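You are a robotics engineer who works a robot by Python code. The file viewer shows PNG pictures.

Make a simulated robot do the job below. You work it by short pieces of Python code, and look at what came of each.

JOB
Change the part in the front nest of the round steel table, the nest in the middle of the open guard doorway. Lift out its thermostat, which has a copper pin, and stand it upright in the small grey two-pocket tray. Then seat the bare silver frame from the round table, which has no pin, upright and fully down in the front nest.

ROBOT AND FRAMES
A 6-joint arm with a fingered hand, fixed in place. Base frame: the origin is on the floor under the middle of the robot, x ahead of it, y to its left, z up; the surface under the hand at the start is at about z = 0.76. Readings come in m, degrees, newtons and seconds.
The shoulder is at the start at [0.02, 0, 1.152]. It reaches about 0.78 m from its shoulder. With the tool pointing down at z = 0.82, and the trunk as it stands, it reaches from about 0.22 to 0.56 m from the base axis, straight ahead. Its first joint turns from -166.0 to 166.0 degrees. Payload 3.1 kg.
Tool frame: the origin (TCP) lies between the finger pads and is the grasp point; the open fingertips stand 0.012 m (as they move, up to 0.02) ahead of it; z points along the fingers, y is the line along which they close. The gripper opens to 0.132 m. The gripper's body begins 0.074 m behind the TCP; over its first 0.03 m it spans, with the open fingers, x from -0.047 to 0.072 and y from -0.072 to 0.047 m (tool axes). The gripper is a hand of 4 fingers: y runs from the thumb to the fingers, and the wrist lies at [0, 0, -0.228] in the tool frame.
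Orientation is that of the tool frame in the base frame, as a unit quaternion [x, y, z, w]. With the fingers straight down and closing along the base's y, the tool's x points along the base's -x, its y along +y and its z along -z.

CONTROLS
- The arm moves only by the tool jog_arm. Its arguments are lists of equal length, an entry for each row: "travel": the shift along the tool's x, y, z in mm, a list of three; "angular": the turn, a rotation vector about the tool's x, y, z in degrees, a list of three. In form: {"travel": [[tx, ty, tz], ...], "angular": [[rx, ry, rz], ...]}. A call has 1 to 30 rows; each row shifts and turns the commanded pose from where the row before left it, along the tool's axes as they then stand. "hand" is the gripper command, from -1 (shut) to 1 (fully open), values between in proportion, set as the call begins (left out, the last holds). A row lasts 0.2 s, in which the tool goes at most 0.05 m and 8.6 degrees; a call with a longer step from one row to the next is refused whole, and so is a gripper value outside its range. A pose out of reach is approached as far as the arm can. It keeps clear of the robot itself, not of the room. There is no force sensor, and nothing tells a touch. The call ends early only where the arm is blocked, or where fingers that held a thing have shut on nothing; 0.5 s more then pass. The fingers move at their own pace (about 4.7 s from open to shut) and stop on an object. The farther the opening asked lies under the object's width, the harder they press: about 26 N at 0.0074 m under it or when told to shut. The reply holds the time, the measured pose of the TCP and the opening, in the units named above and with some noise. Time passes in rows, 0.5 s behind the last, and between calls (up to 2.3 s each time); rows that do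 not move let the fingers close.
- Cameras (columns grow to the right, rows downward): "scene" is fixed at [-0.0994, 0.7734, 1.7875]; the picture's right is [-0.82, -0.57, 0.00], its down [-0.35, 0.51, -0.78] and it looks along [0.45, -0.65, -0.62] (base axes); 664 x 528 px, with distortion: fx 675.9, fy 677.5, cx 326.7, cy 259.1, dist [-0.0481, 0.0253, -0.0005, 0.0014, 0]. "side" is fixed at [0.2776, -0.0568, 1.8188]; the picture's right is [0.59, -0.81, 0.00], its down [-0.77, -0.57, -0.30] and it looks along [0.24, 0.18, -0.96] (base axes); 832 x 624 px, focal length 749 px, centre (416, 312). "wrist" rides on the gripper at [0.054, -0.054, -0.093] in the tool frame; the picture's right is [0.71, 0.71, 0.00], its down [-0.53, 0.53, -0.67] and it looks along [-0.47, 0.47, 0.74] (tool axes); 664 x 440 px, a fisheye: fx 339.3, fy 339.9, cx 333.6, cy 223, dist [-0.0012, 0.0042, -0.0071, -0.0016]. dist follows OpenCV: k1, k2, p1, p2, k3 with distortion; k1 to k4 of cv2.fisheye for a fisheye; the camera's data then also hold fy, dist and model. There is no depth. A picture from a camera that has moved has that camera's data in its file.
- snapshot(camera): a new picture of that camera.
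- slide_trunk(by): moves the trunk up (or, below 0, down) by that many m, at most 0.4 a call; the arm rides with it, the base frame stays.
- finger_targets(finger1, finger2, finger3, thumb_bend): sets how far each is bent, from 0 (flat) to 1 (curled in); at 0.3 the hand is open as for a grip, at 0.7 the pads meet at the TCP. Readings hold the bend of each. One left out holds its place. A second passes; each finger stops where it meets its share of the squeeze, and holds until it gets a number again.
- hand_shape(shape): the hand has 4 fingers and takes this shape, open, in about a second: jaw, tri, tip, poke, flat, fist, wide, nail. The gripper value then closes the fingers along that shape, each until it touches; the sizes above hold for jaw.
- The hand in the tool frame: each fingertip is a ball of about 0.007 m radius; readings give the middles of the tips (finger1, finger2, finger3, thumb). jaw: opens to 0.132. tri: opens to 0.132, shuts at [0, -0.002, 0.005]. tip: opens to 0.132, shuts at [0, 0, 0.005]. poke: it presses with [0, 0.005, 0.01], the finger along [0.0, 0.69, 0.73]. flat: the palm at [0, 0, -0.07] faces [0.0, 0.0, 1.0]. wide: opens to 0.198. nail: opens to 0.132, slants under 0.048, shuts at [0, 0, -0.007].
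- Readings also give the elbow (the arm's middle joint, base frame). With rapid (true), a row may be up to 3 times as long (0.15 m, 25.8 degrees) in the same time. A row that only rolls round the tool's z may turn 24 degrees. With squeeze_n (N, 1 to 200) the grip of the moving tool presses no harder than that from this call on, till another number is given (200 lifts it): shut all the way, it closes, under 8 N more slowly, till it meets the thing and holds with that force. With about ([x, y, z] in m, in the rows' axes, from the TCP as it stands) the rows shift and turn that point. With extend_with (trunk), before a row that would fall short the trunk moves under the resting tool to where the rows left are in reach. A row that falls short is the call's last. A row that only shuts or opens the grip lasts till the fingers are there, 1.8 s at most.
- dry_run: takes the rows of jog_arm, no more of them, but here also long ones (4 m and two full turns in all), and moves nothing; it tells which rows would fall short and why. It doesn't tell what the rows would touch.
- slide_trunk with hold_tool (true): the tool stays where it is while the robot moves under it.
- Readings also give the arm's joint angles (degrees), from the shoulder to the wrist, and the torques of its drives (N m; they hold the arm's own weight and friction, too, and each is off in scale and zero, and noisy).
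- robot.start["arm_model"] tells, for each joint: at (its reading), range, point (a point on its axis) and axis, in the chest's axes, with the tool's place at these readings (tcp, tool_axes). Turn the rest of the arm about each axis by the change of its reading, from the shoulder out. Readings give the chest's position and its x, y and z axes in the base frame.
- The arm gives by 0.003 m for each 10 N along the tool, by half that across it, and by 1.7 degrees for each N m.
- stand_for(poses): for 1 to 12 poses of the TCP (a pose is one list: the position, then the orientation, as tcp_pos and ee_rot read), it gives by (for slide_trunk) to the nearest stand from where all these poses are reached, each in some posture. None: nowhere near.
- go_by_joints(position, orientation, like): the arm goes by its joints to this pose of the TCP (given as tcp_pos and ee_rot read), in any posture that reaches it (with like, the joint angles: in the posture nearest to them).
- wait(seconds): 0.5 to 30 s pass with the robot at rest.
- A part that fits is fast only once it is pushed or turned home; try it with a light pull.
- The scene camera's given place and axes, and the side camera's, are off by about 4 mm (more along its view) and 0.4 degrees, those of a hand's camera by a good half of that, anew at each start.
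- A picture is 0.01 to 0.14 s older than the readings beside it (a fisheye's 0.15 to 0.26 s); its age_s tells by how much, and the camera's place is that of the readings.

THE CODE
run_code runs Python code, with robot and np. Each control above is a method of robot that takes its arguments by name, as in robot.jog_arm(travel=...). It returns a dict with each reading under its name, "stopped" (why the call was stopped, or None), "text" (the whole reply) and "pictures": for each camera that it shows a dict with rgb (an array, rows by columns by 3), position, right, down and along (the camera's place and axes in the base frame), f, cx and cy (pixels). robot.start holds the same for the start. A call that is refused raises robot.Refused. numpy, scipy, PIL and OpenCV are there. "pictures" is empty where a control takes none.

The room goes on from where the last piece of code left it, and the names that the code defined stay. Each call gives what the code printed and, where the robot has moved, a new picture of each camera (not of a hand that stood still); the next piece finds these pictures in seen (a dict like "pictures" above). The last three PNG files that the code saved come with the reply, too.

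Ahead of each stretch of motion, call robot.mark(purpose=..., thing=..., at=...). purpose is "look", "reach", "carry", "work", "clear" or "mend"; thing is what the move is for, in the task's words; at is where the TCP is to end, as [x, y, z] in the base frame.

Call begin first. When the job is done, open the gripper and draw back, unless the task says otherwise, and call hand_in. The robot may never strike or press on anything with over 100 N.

Request:
begin()

```text
The code runs in /workdir/runs/start0.
clock: 0.0
tcp_pos: [0.3585, 0.1731, 1.2986]
ee_rot: [0.0, 1.0, -0.001, 0.0]
opening: 0.1318
shape: jaw
bend: [0.3, 0.3, 0.3, 0.3]
fingertips: [[0.0713, 0.0004, 0.0045], [0.0005, 0.0723, 0.005], [-0.072, -0.0002, 0.0048], [0.0, -0.0733, 0.005]]
joint angles: [-27.0, 24.8, 0.0, 41.2, 0.0, 114.0, -63.0]
joint torques: [-0.53, -12.4, -0.42, -2.5, -0.08, -0.04, 0.06]
elbow: [0.1491, 0.068, 1.3864]
trunk travel left (down, up): [-0.277, 0.108]
chest position: [0.0003, 0.0014, 1.1512]
chest axes: [[1.0, -0.0002, -0.001], [0.0002, 1.0, -0.0012], [0.001, 0.0012, 1.0]]
at 0 s; pictures: scene, wrist, side
```

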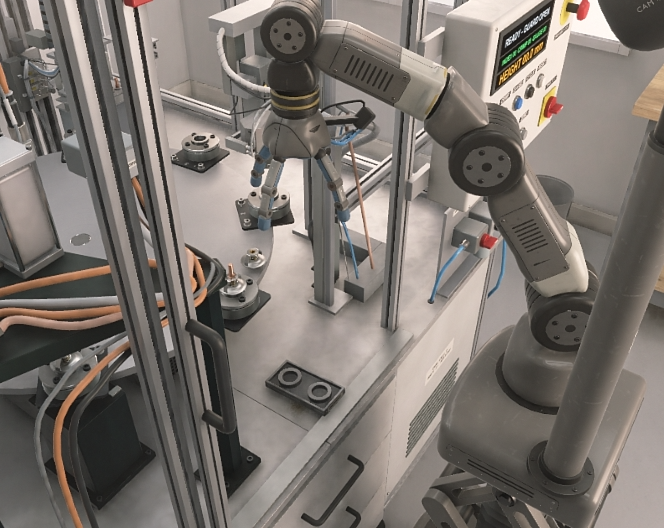

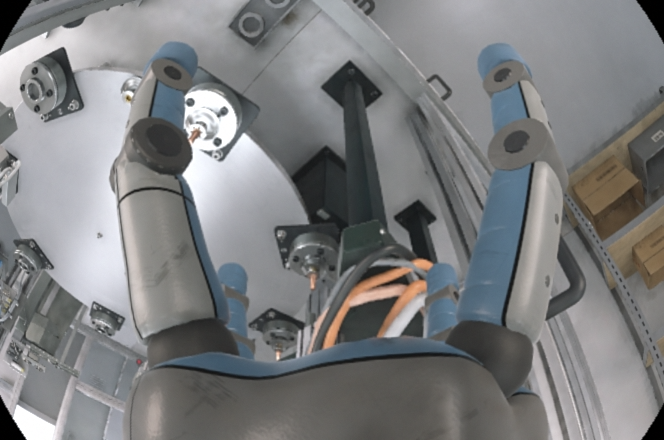

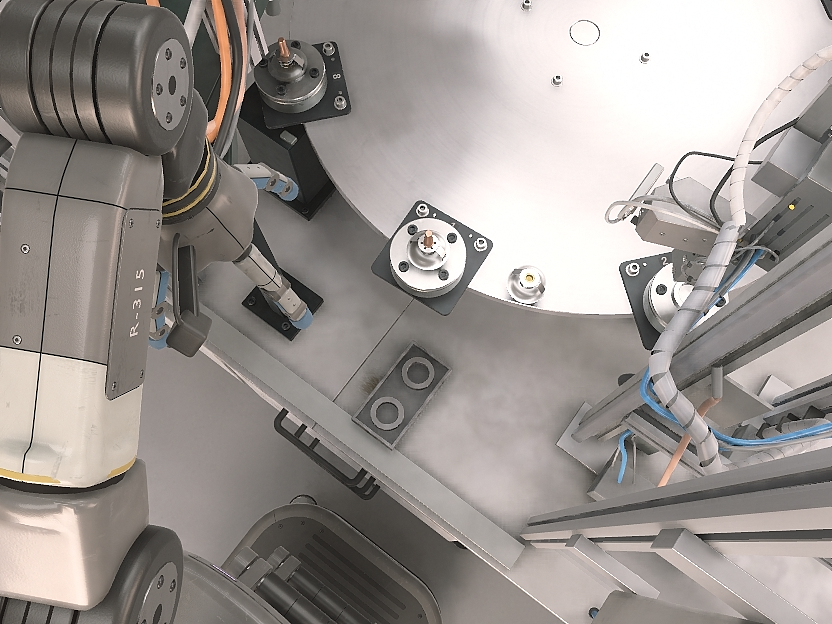

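```python
import numpy as np, cv2
from PIL import Image
S=robot.start
print({k:(v if k not in('pictures','text') else '...') for k,v in S.items()})
for c,p in S['pictures'].items():
    print(c,{k:(v if k!='rgb' else v.shape) for k,v in p.items()})
def crop(p,box,s,name):
    im=Image.fromarray(p['rgb'] if isinstance(p,dict) else p).crop(box)
    im=im.resize((int(im.width*s),int(im.height*s)),Image.BICUBIC); im.save(name)
P=S['pictures']
crop(P['side'],(360,180,570,330),5,'a.png')
crop(P['scene'],(190,220,300,340),8,'b.png')
crop(P['wrist'],(100,50,280,180),6,'c.png')
```

```text
{'stopped': None, 'text': '...', 'clock': 0.0, 'tcp_pos': [0.3585, 0.1731, 1.2986], 'ee_rot': [0.0, 1.0, -0.001, 0.0], 'opening': 0.1318, 'shape': 'jaw', 'bend': [0.3, 0.3, 0.3, 0.3], 'fingertips': [[0.0713, 0.0004, 0.0045], [0.0005, 0.0723, 0.005], [-0.072, -0.0002, 0.0048], [0.0, -0.0733, 0.005]], 'joint angles': [-27.0, 24.8, 0.0, 41.2, 0.0, 114.0, -63.0], 'joint torques': [-0.53, -12.4, -0.42, -2.5, -0.08, -0.04, 0.06], 'elbow': [0.1491, 0.068, 1.3864], 'trunk travel left (down, up)': [-0.277, 0.108], 'chest position': [0.0003, 0.0014, 1.1512], 'chest axes': [[1.0, -0.0002, -0.001], [0.0002, 1.0, -0.0012], [0.001, 0.0012, 1.0]], 'pictures': '...', 'arm_model': {'at': [-27.02, 24.78, 0.0, 41.21, 0.0, 114.01, -62.97], 'range': [[-164.0, 164.0], [-84.0, 118.0], [0.0, 0.0], [2.0, 147.0], [-164.0, 164.0], [-115.0, 115.0], [-172.0, 172.0]], 'point': [[0.019, -0.0012, -0.1504], [0.0189, -0.0013, 0.0007], [0.0496, 0.0143, 0.0756], [0.1484, 0.0645, 0.2362], [0.2065, 0.0942, 0.3022], [0.3561, 0.1704, 0.3772], [0.3561, 0.1704, 0.3072]], 'axis': [[0.001, 0.0012, -1.0], [-0.4543, 0.8908, 0.0006], [0.0, 0.0, 0.0], [-0.4543, 0.8908, 0.0006], [0.8134, 0.4146, 0.4081], [-0.4543, 0.8908, 0.0006], [0.0009, 0.0011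, -1.0]], 'slides': [False, False, False, False, False, False, False], 'tcp': [0.3563, 0.1706, 0.1493], 'tool_axes': [[-1.0, 0.0002, -0.0009], [0.0002, 1.0, 0.0011], [0.0009, 0.0011, -1.0]]}}
scene {'position': array([-0.0994,  0.7734,  1.7875]), 'right': array([-0.8228, -0.5683,  0.    ]), 'down': array([-0.3528,  0.5108, -0.7839]), 'along': array([ 0.4455, -0.645 , -0.6208]), 'f': 675.9, 'cx': 326.7, 'cy': 259.1, 'fy': 677.5, 'dist': array([-0.0481,  0.0253, -0.0005,  0.0014,  0.    ]), 'model': 'radial', 'age_s': 0.099, 'rgb': (528, 664, 3)}
wrist {'position': array([0.3041, 0.1204, 1.3917]), 'right': array([-7.068e-01,  7.074e-01,  2.000e-04]), 'down': array([0.5273, 0.5268, 0.6666]), 'along': array([ 0.4714,  0.4713, -0.7455]), 'f': 339.3, 'cx': 333.6, 'cy': 223.0, 'fy': 339.9, 'dist': array([-0.0012,  0.0042, -0.0071, -0.0016]), 'model': 'fisheye', 'age_s': 0.242, 'rgb': (440, 664, 3)}
side {'position': array([ 0.2776, -0.0568,  1.8188]), 'right': array([ 0.5927, -0.8054,  0.    ]), 'down': array([-0.7695, -0.5663, -0.2954]), 'along': array([ 0.2379,  0.1751, -0.9554]), 'f': 748.9, 'cx': 416.0, 'cy': 312.0, 'age_s': 0.109, 'rgb': (624, 832, 3)}
at 0 s; pictures: a.png, b.png, c.png
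```

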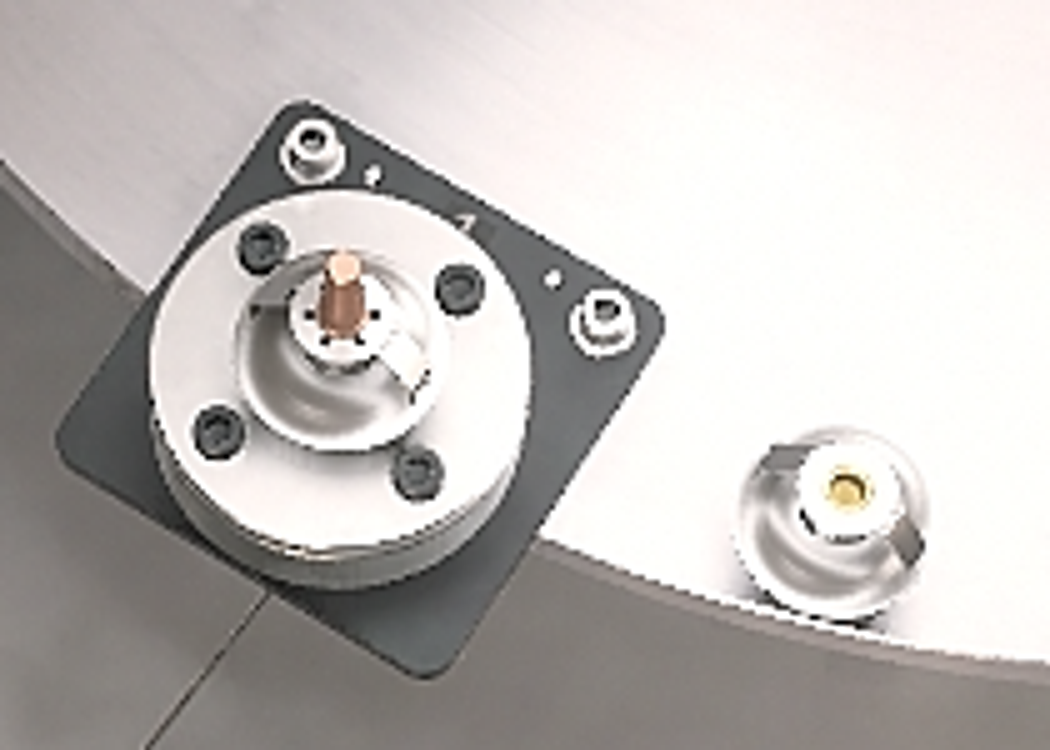

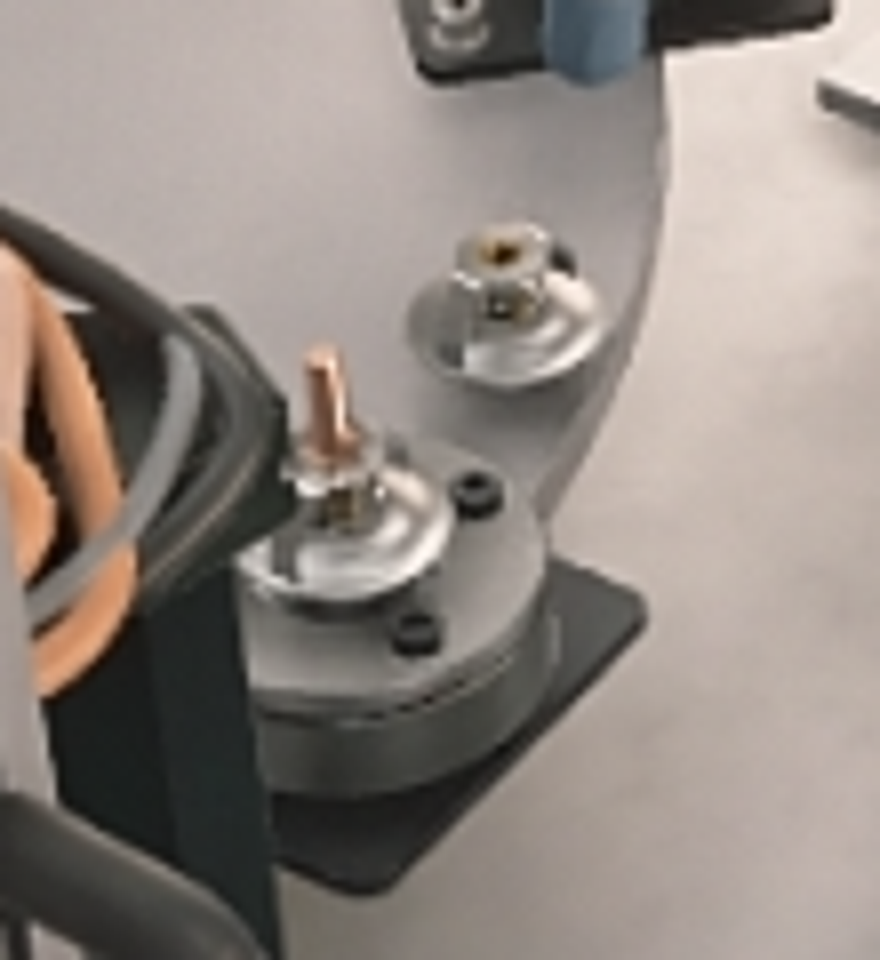

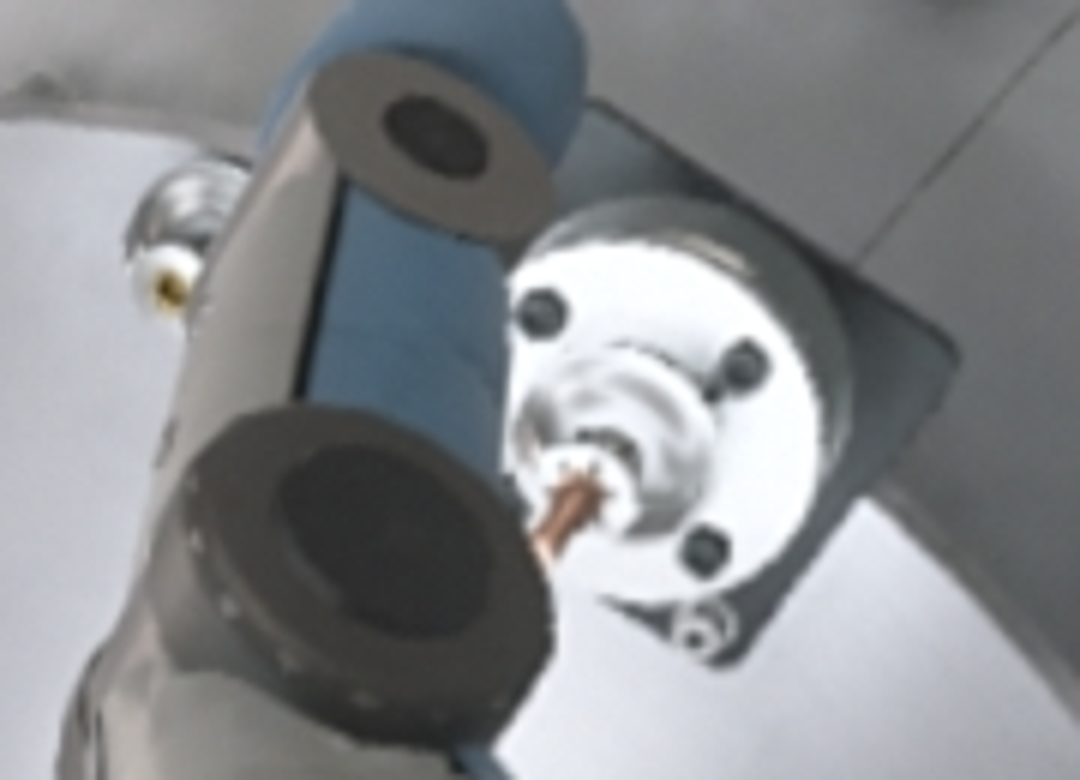

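```python
from scipy.spatial.transform import Rotation as Rot
def Kd(p):
    K=np.array([[p['f'],0,p['cx']],[0,p.get('fy',p['f']),p['cy']],[0,0,1.]])
    return K,np.array(p.get('dist',np.zeros(5)),float)
def Rc(p):
    M=np.array([p['right'],p['down'],p['along']],float)
    U,_,Vt=np.linalg.svd(M); return U@Vt
def ray(p,uv):
    K,d=Kd(p); a=np.array(uv,float).reshape(1,1,2)
    if p.get('model')=='fisheye': n=cv2.fisheye.undistortPoints(a,K,d[:4]).ravel()
    else: n=cv2.undistortPoints(a,K,d).ravel()
    v=Rc(p).T@np.array([n[0],n[1],1]); return np.array(p['position'],float),v/np.linalg.norm(v)
def proj(p,X):
    K,d=Kd(p); X=np.atleast_2d(np.array(X,float)); Y=(X-p['position'])@Rc(p).T
    if p.get('model')=='fisheye': u,_=cv2.fisheye.projectPoints(Y.reshape(-1,1,3),np.zeros(3),np.zeros(3),K,d[:4])
    else: u,_=cv2.projectPoints(Y.reshape(-1,1,3),np.zeros(3),np.zeros(3),K,d)
    return u.reshape(-1,2)
def tri(obs):
    A=np.zeros((3,3));b=np.zeros(3);rs=[ray(p,uv) for p,uv in obs]
    for o,v in rs:
        M=np.eye(3)-np.outer(v,v);A+=M;b+=M@o
    X=np.linalg.solve(A,b)
    return X,[round(float(np.linalg.norm(np.cross(X-o,v)))*1000,1) for o,v in rs]
def onz(p,uv,z):
    o,v=ray(p,uv); return o+v*(z-o[2])/v[2]
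def avg(cam,n=6):
    ps=[robot.snapshot(camera=cam)['pictures'][cam] for i in range(n)]
    q=dict(ps[-1]); q['rgb']=np.clip(np.mean([p['rgb'].astype(float) for p in ps],0)+.5,0,255).astype(np.uint8)
    for k in('position','right','down','along'): q[k]=np.mean([p[k] for p in ps],0)
    return q
def uc(box,s,x,y): return (box[0]+(x+.5)/s-.5, box[1]+(y+.5)/s-.5)
np.set_printoptions(precision=4,suppress=True)
A0={c:avg(c,6) for c in('scene','side','wrist')}
bs=(360,180,570,330);bc=(190,220,300,340);bw=(100,50,280,180)
print('pin top',tri([(P['side'],uc(bs,5,343,266)),(P['scene'],uc(bc,8,322,355))]))
print('frame top',tri([(P['side'],uc(bs,5,848,488)),(P['scene'],uc(bc,8,503,252)),(P['wrist'],uc(bw,6,170,288))]))
print('bolt',tri([(P['side'],uc(bs,5,218,430)),(P['scene'],uc(bc,8,416,630)),(P['wrist'],uc(bw,6,745,365))]))
print('bolt',tri([(P['side'],uc(bs,5,418,471)),(P['scene'],uc(bc,8,477,490)),(P['wrist'],uc(bw,6,541,314))]))
crop(A0['side'],(340,330,470,460),8,'a.png')
crop(A0['scene'],(255,350,355,425),10,'b.png')
crop(A0['scene'],(205,235,285,335),11,'c.png')
```

```text
pin top (array([0.5482, 0.1255, 1.0625]), [1.5, 1.5])
frame top (array([0.595 , 0.0129, 0.9959]), [0.1, 3.7, 3.8])
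bolt (array([0.516 , 0.1364, 1.0066]), [0.9, 3.7, 4.3])
bolt (array([0.535 , 0.0936, 1.0074]), [0.5, 3.3, 3.7])
at 0 s; pictures: a.png, b.png, c.png
```

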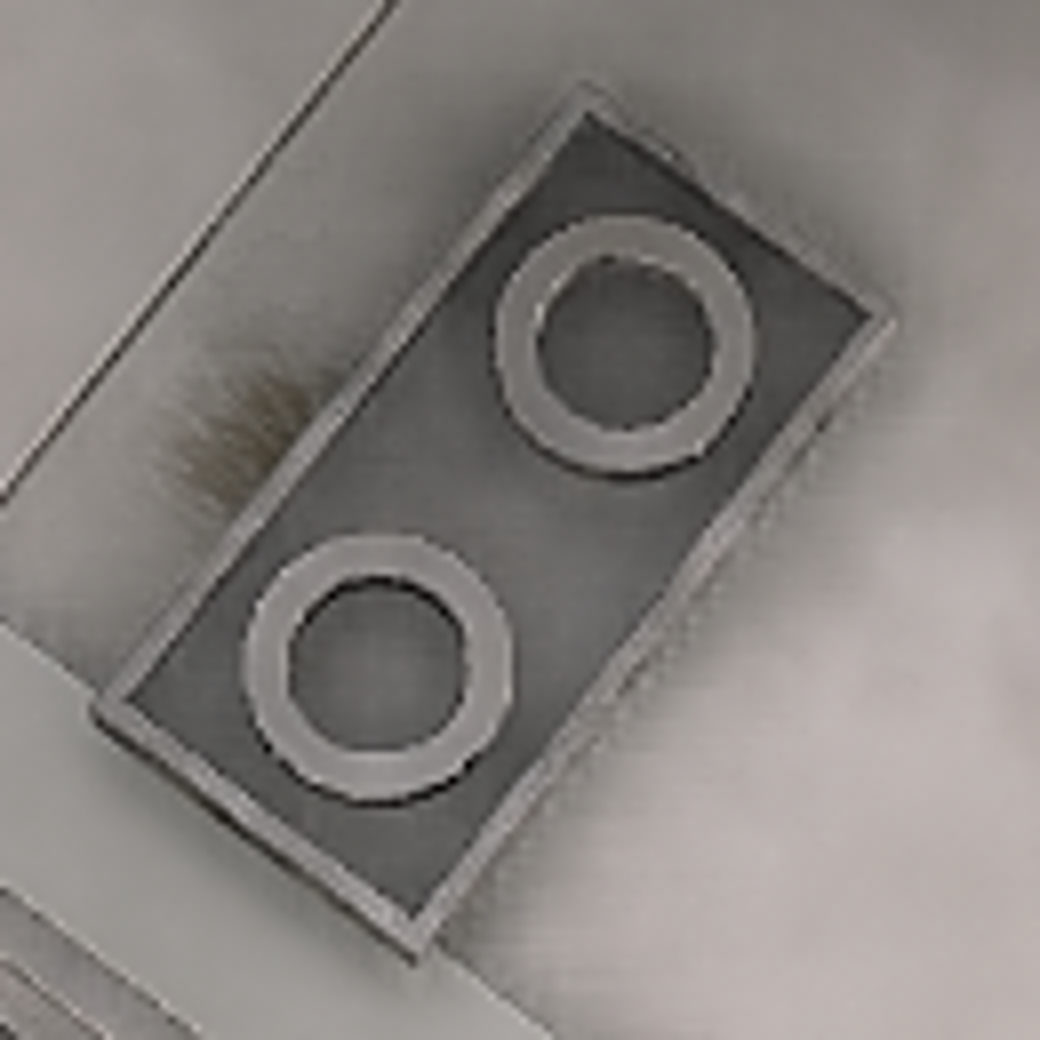

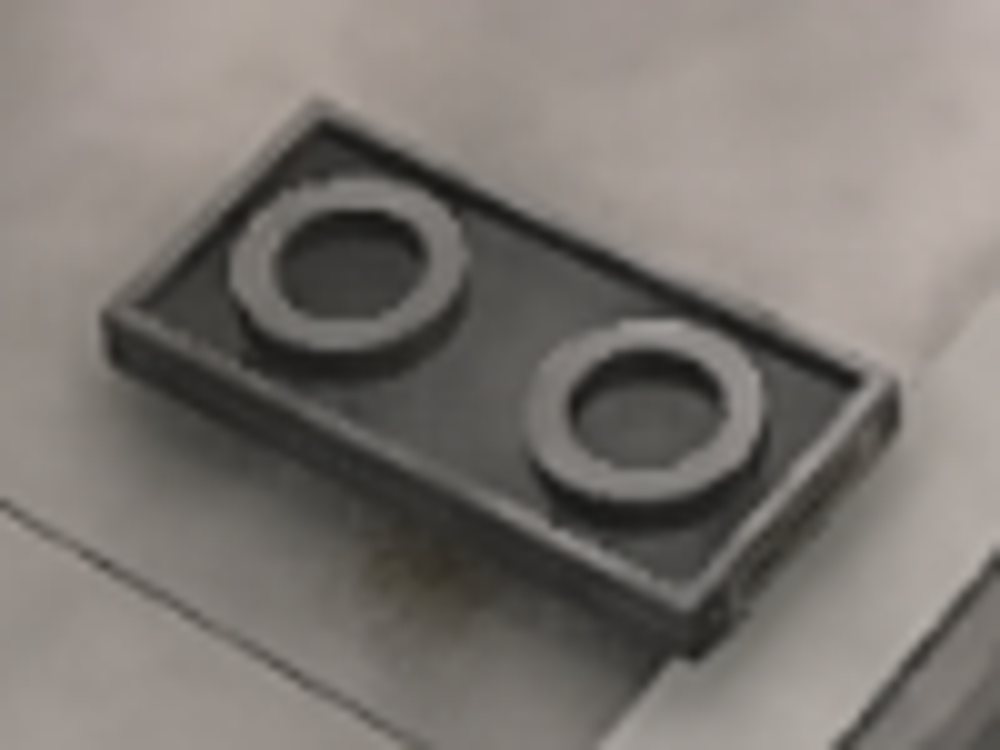

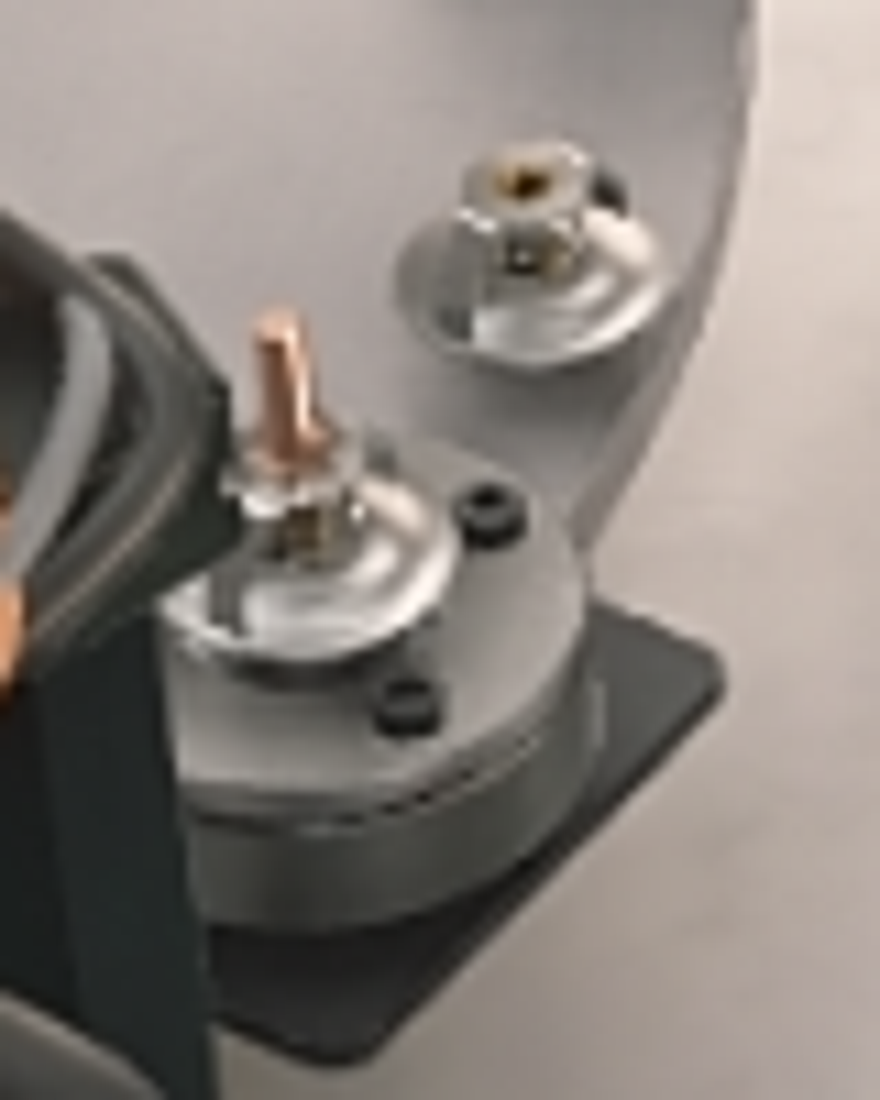

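```python
crop(A0['wrist'],(0,0,664,440),2,'a.png')
crop(A0['scene'],(130,90,430,430),4,'b.png')
crop(A0['side'],(200,0,832,624),2,'c.png')
b1=(340,330,470,460);b2=(255,350,355,425)
print('far pocket',tri([(A0['side'],uc(b1,8,625,343)),(A0['scene'],uc(b2,10,349,264))]))
print('near pocket',tri([(A0['side'],uc(b1,8,379,666)),(A0['scene'],uc(b2,10,647,410))]))
```

```text
far pocket (array([0.4663, 0.0786, 0.7882]), [2.5, 2.5])
near pocket (array([0.3948, 0.0785, 0.7926]), [2.6, 2.6])
at 0 s; pictures: a.png, b.png, c.png
```

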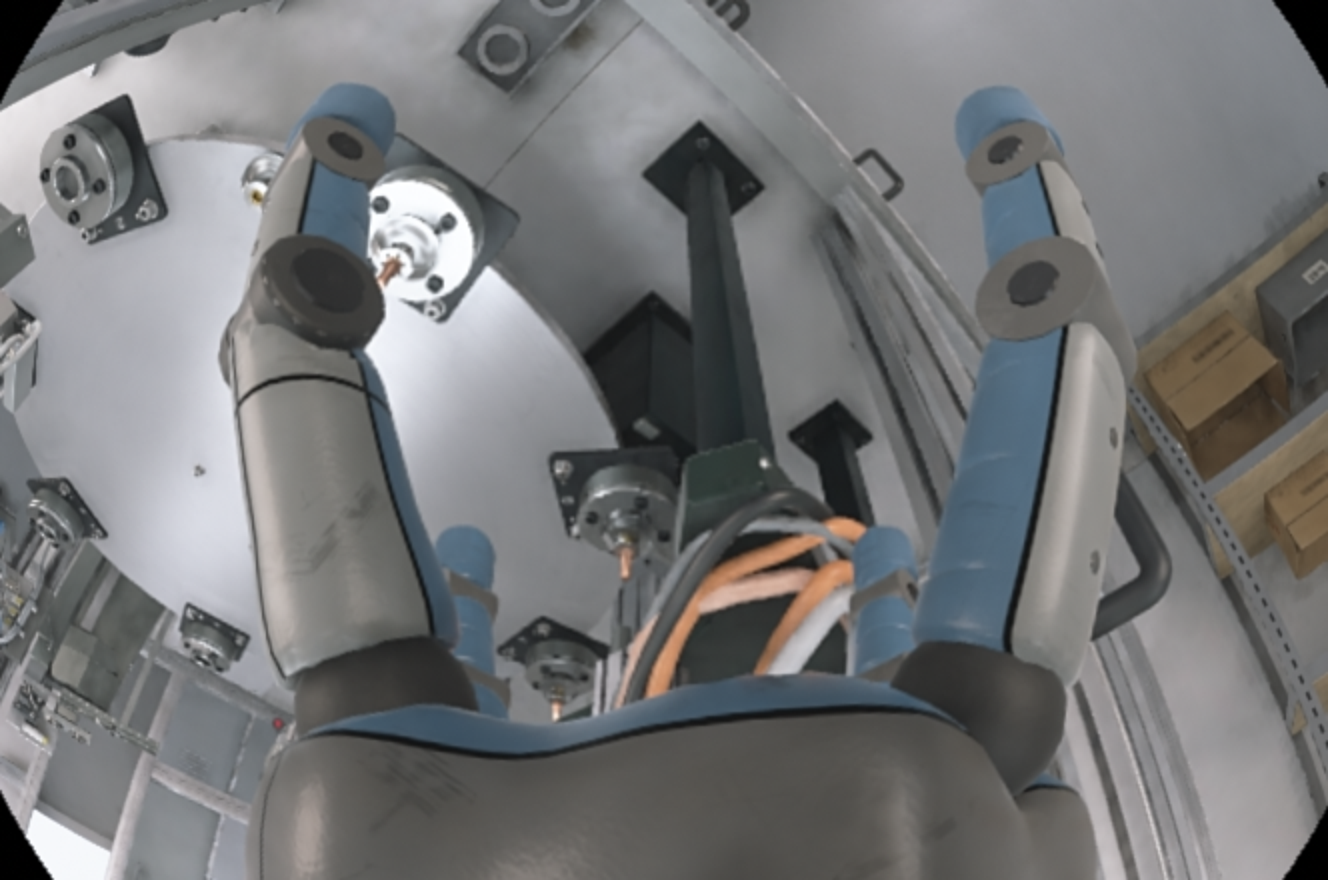

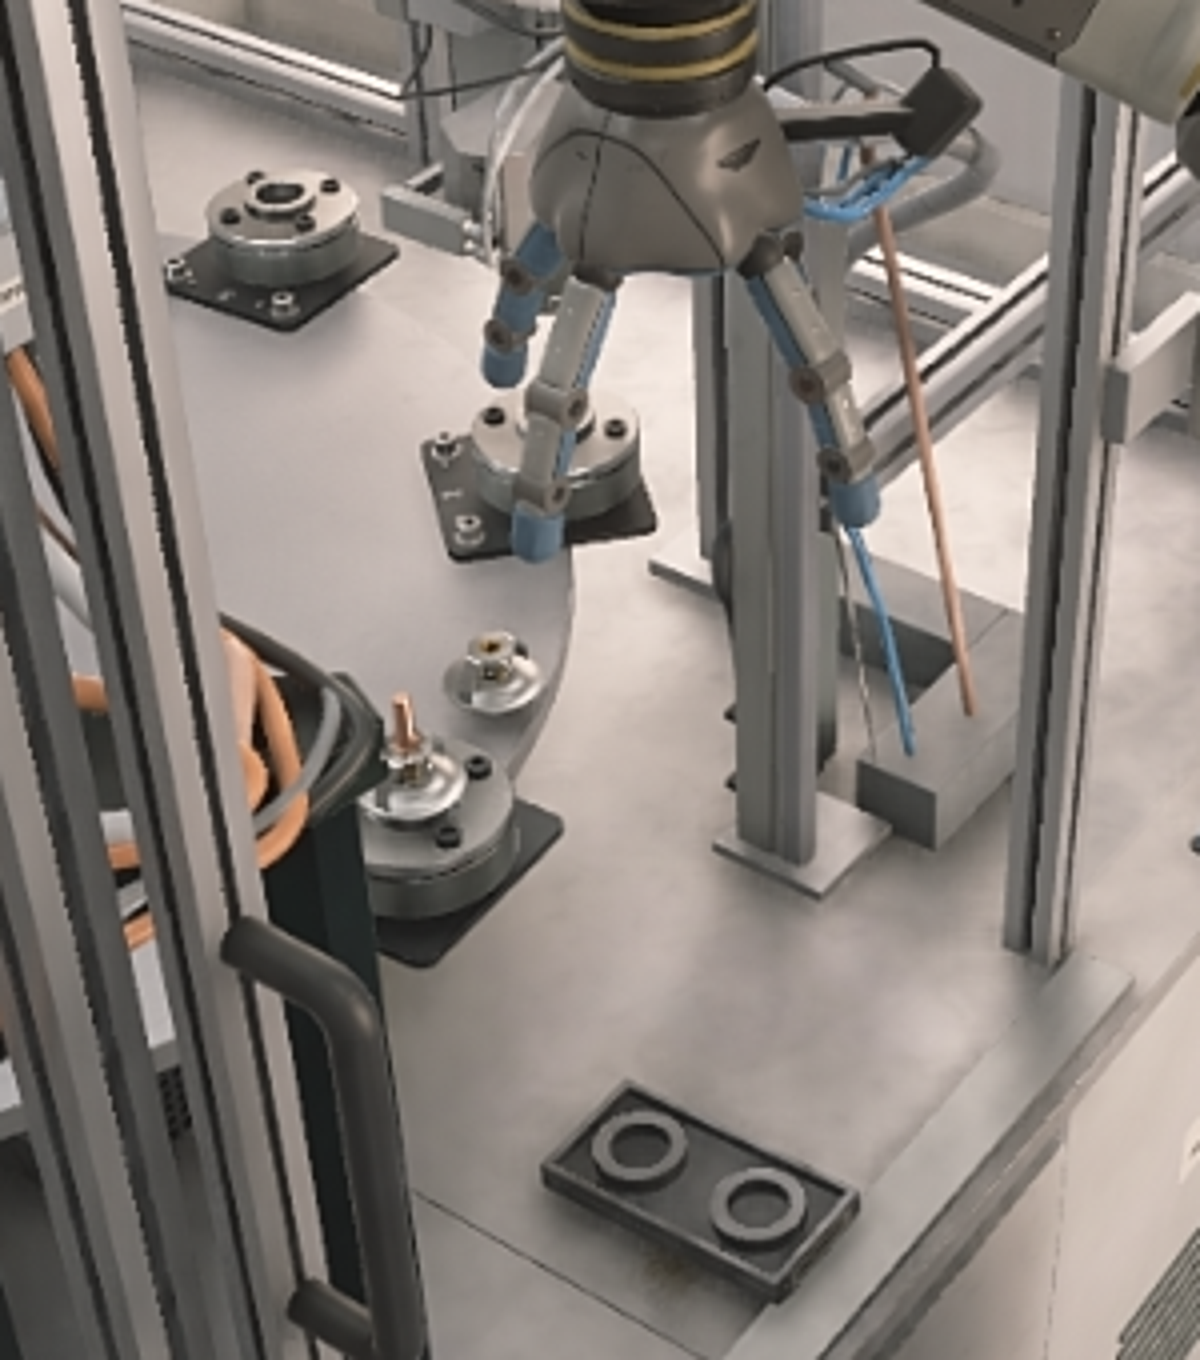

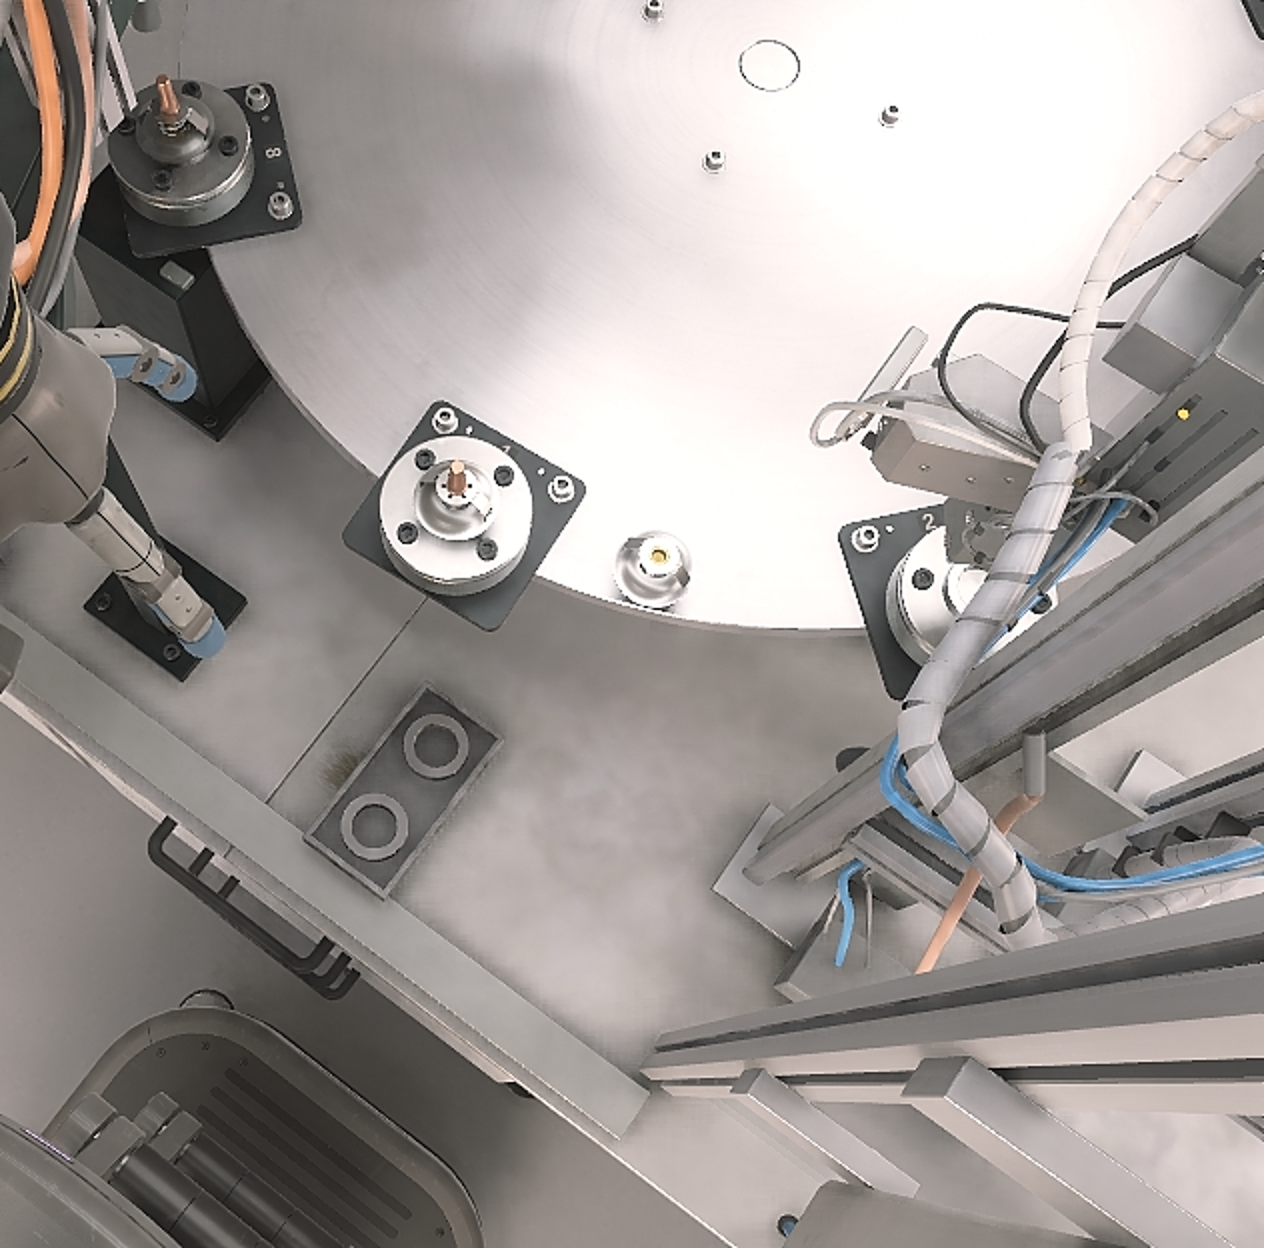

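```python
def multi(items,name,h=600):
    ims=[]
    for p,box in items:
        im=Image.fromarray(p['rgb'] if isinstance(p,dict) else p).crop(box); s=h/im.height
        ims.append(im.resize((int(im.width*s),h),Image.BICUBIC))
    W=sum(i.width for i in ims); o=Image.new('RGB',(W,h)); x=0
    for i in ims: o.paste(i,(x,0)); x+=i.width
    o.save(name)
multi([(A0['side'],(250,30,330,110)),(A0['wrist'],(280,230,345,295))],'a.png',700)
multi([(A0['scene'],(175,125,230,175)),(A0['wrist'],(10,50,80,120))],'b.png',700)
multi([(A0['side'],(400,220,460,280)),(A0['side'],(496,255,556,315))],'c.png',720)
print(robot.stand_for(poses=[[0.546,0.124,1.04,0,1,0,0],[0.546,0.124,1.12,0,1,0,0],[0.595,0.013,0.99,0,1,0,0],[0.595,0.013,1.1,0,1,0,0],[0.395,0.078,0.82,0,1,0,0]])['text'])
```

```text
by: None
at 0 s; pictures: scene, wrist, side, a.png, b.png, c.png
```

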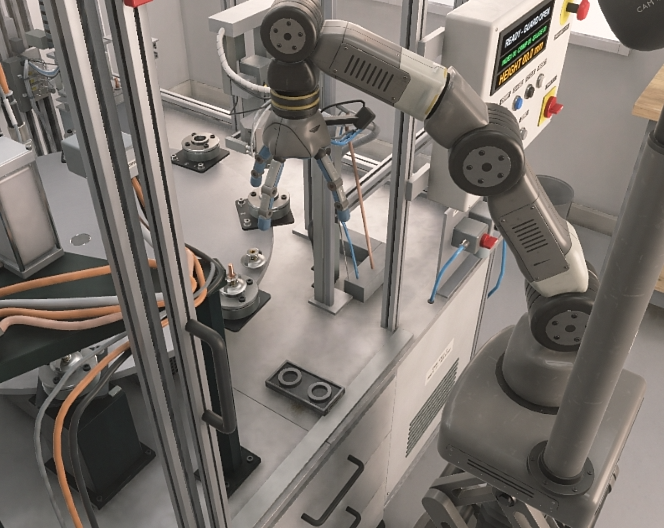

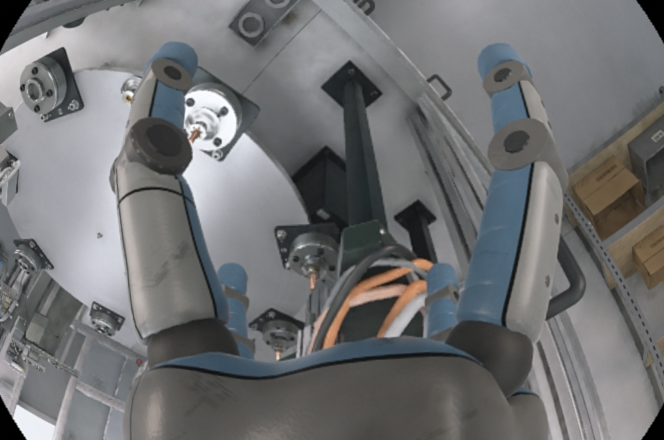

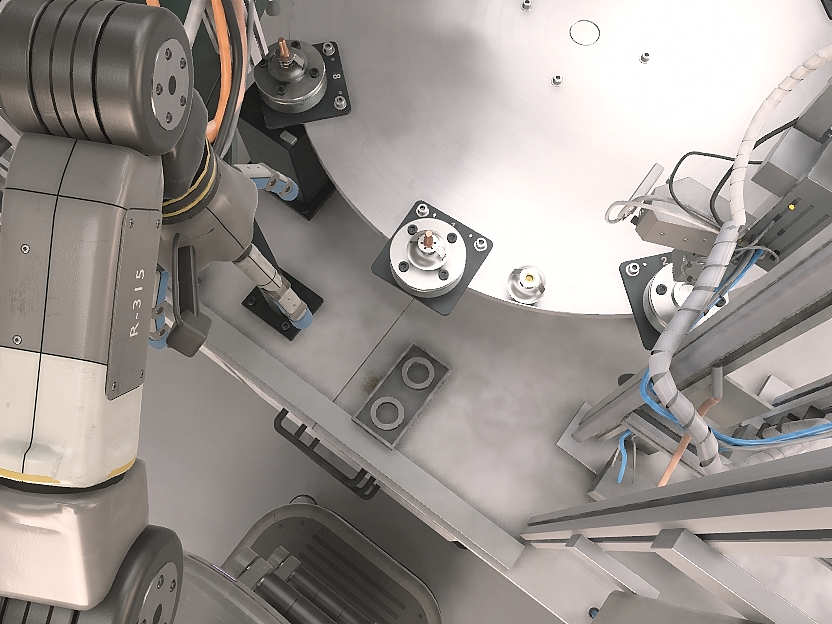

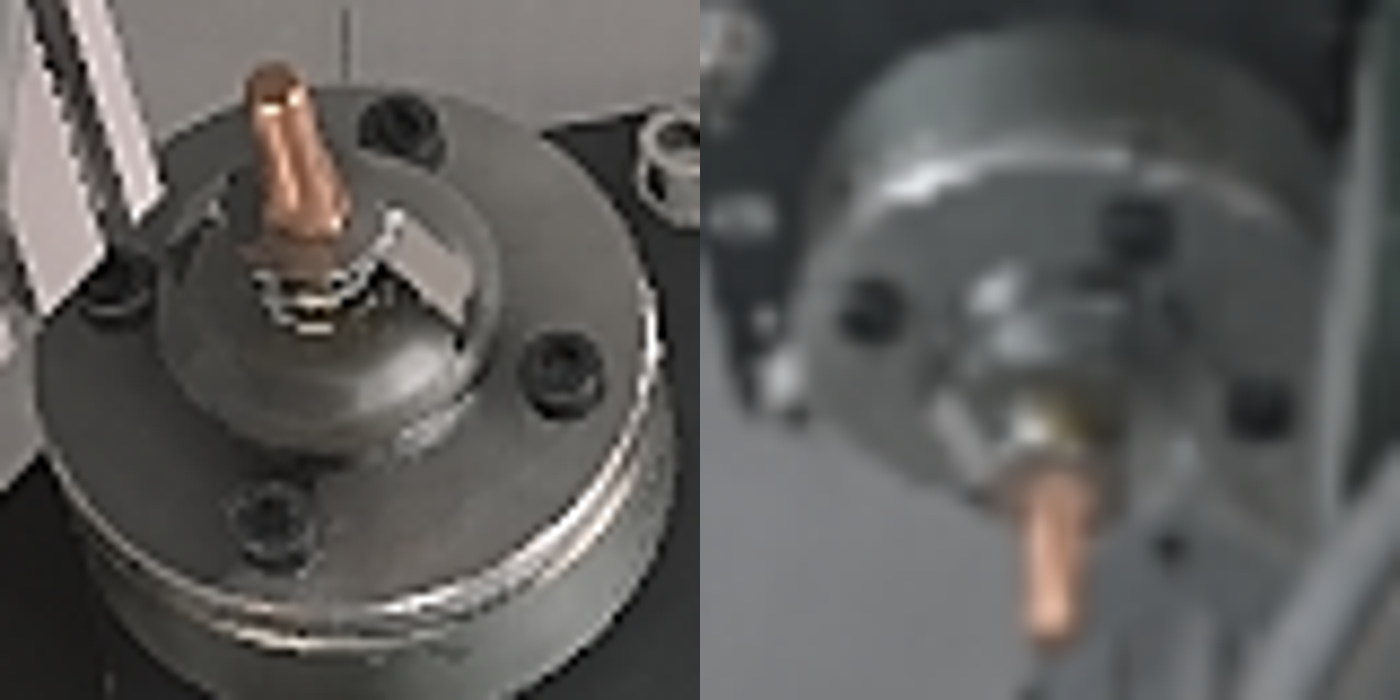

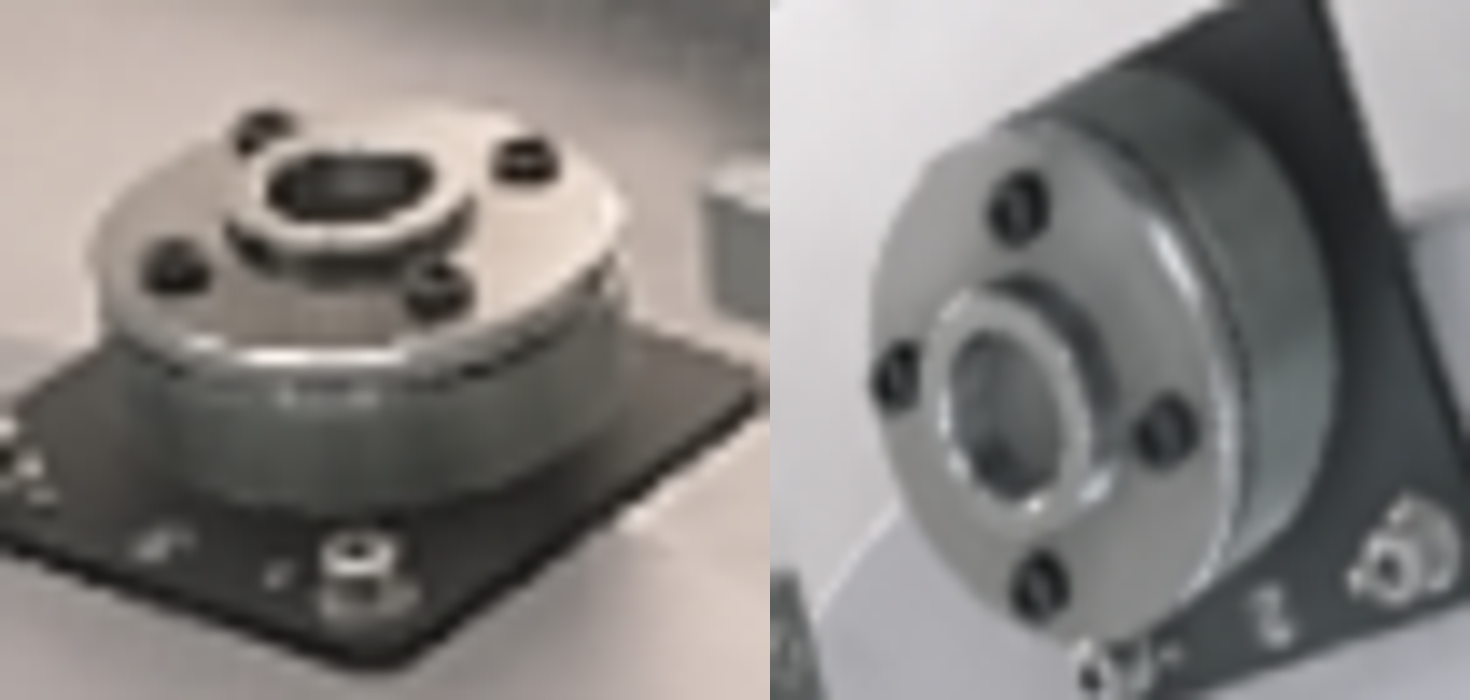

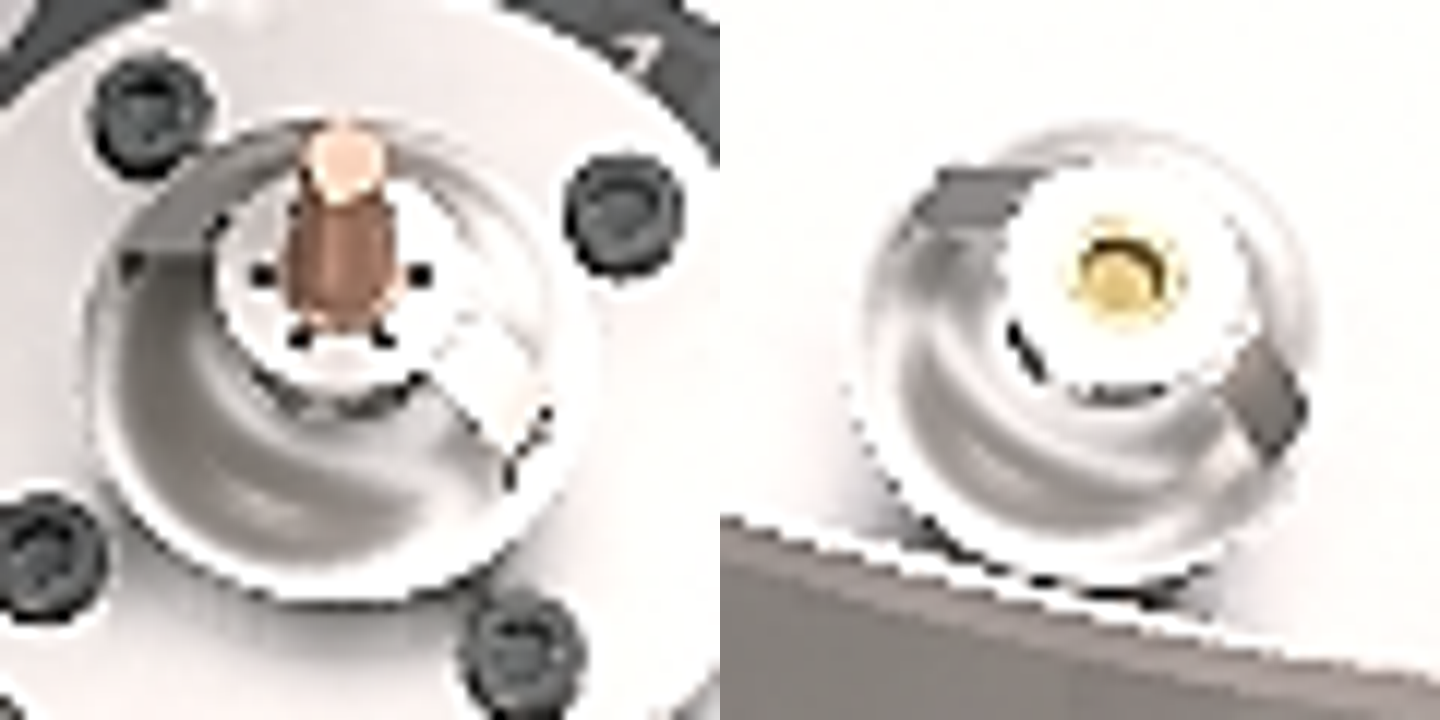

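```python
R0=np.diag([-1.,1,-1])
def Rtool(yaw,lean=0,ldir=0):
    ax=np.array([np.sin(np.radians(ldir)),-np.cos(np.radians(ldir)),0])
    return Rot.from_rotvec(ax*np.radians(lean)).as_matrix()@Rot.from_euler('z',yaw,degrees=True).as_matrix()@R0
def pose(p,R): return [float(x) for x in p]+[float(x) for x in Rot.from_matrix(R).as_quat()]
print(Rtool(-45)@[.054,-.054,-.093],Rtool(-45,10)[:,2])
for ps in ([pose([.547,.125,1.05],Rtool(-45))],[pose([.547,.125,1.03],Rtool(-45)),pose([.547,.125,1.09],Rtool(-45))],[pose([.547,.125,1.11],Rtool(-45))],
           [pose([.547,.125,1.09],Rtool(-45)),pose([.466,.078,.83],Rtool(-45))]):
    print(robot.stand_for(poses=ps)['text'])
for l in(6,7,8,9,10,12):
    print(l,robot.stand_for(poses=[pose([.595,.013,.99],Rtool(-45,l)),pose([.595,.013,1.06],Rtool(-45,l))])['text'])
for i in range(4):
    r=robot.snapshot(camera='wrist'); print(r['text'][:300]); print(r['pictures']['wrist']['position'],r['pictures']['wrist']['along'])
print('bracket bolt/corner',tri([(A0['scene'],(224,270)),(A0['wrist'],(379,220))]),tri([(A0['scene'],(215,259)),(A0['wrist'],(343,229))]))
print('post base',onz(A0['side'],(283,305),.775))
for z in (1.05,1.1,1.15,1.2): print('st2',onz(A0['side'],(606,215),z),onz(A0['side'],(636,228),z))
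multi([(A0['wrist'],(140,30,220,130)),(A0['wrist'],(465,30,545,130))],'a.png',800)
multi([(A0['wrist'],(195,250,275,350)),(A0['wrist'],(400,250,480,350))],'b.png',800)
multi([(A0['side'],(230,150,320,220)),(A0['side'],(240,260,330,340))],'c.png',600)
```

```text
[-0.0764  0.      0.093 ] [ 0.1736  0.     -0.9848]
by: None
by: None
by: None
by: None
6 by: None
7 by: None
8 by: None
9 by: None
10 by: None
12 by: None
taken
[0.3041 0.1204 1.3917] [ 0.4714  0.4713 -0.7455]
taken
[0.3041 0.1204 1.3917] [ 0.4714  0.4713 -0.7455]
taken
[0.3041 0.1204 1.3917] [ 0.4714  0.4713 -0.7455]
taken
[0.3041 0.1204 1.3917] [ 0.4714  0.4713 -0.7455]
bracket bolt/corner (array([0.4089, 0.2682, 1.2026]), [10.4, 10.4]) (array([0.4364, 0.2565, 1.2007]), [10.5, 10.5])
post base [0.4308 0.2976 0.775 ]
st2 [ 0.6866 -0.0198  1.05  ] [ 0.693  -0.0551  1.05  ]
st2 [ 0.66   -0.0222  1.1   ] [ 0.666  -0.0552  1.1   ]
st2 [ 0.6334 -0.0246  1.15  ] [ 0.639  -0.0553  1.15  ]
st2 [ 0.6068 -0.027   1.2   ] [ 0.612  -0.0555  1.2   ]
at 0 s; pictures: scene, wrist, side, a.png, b.png, c.png
```

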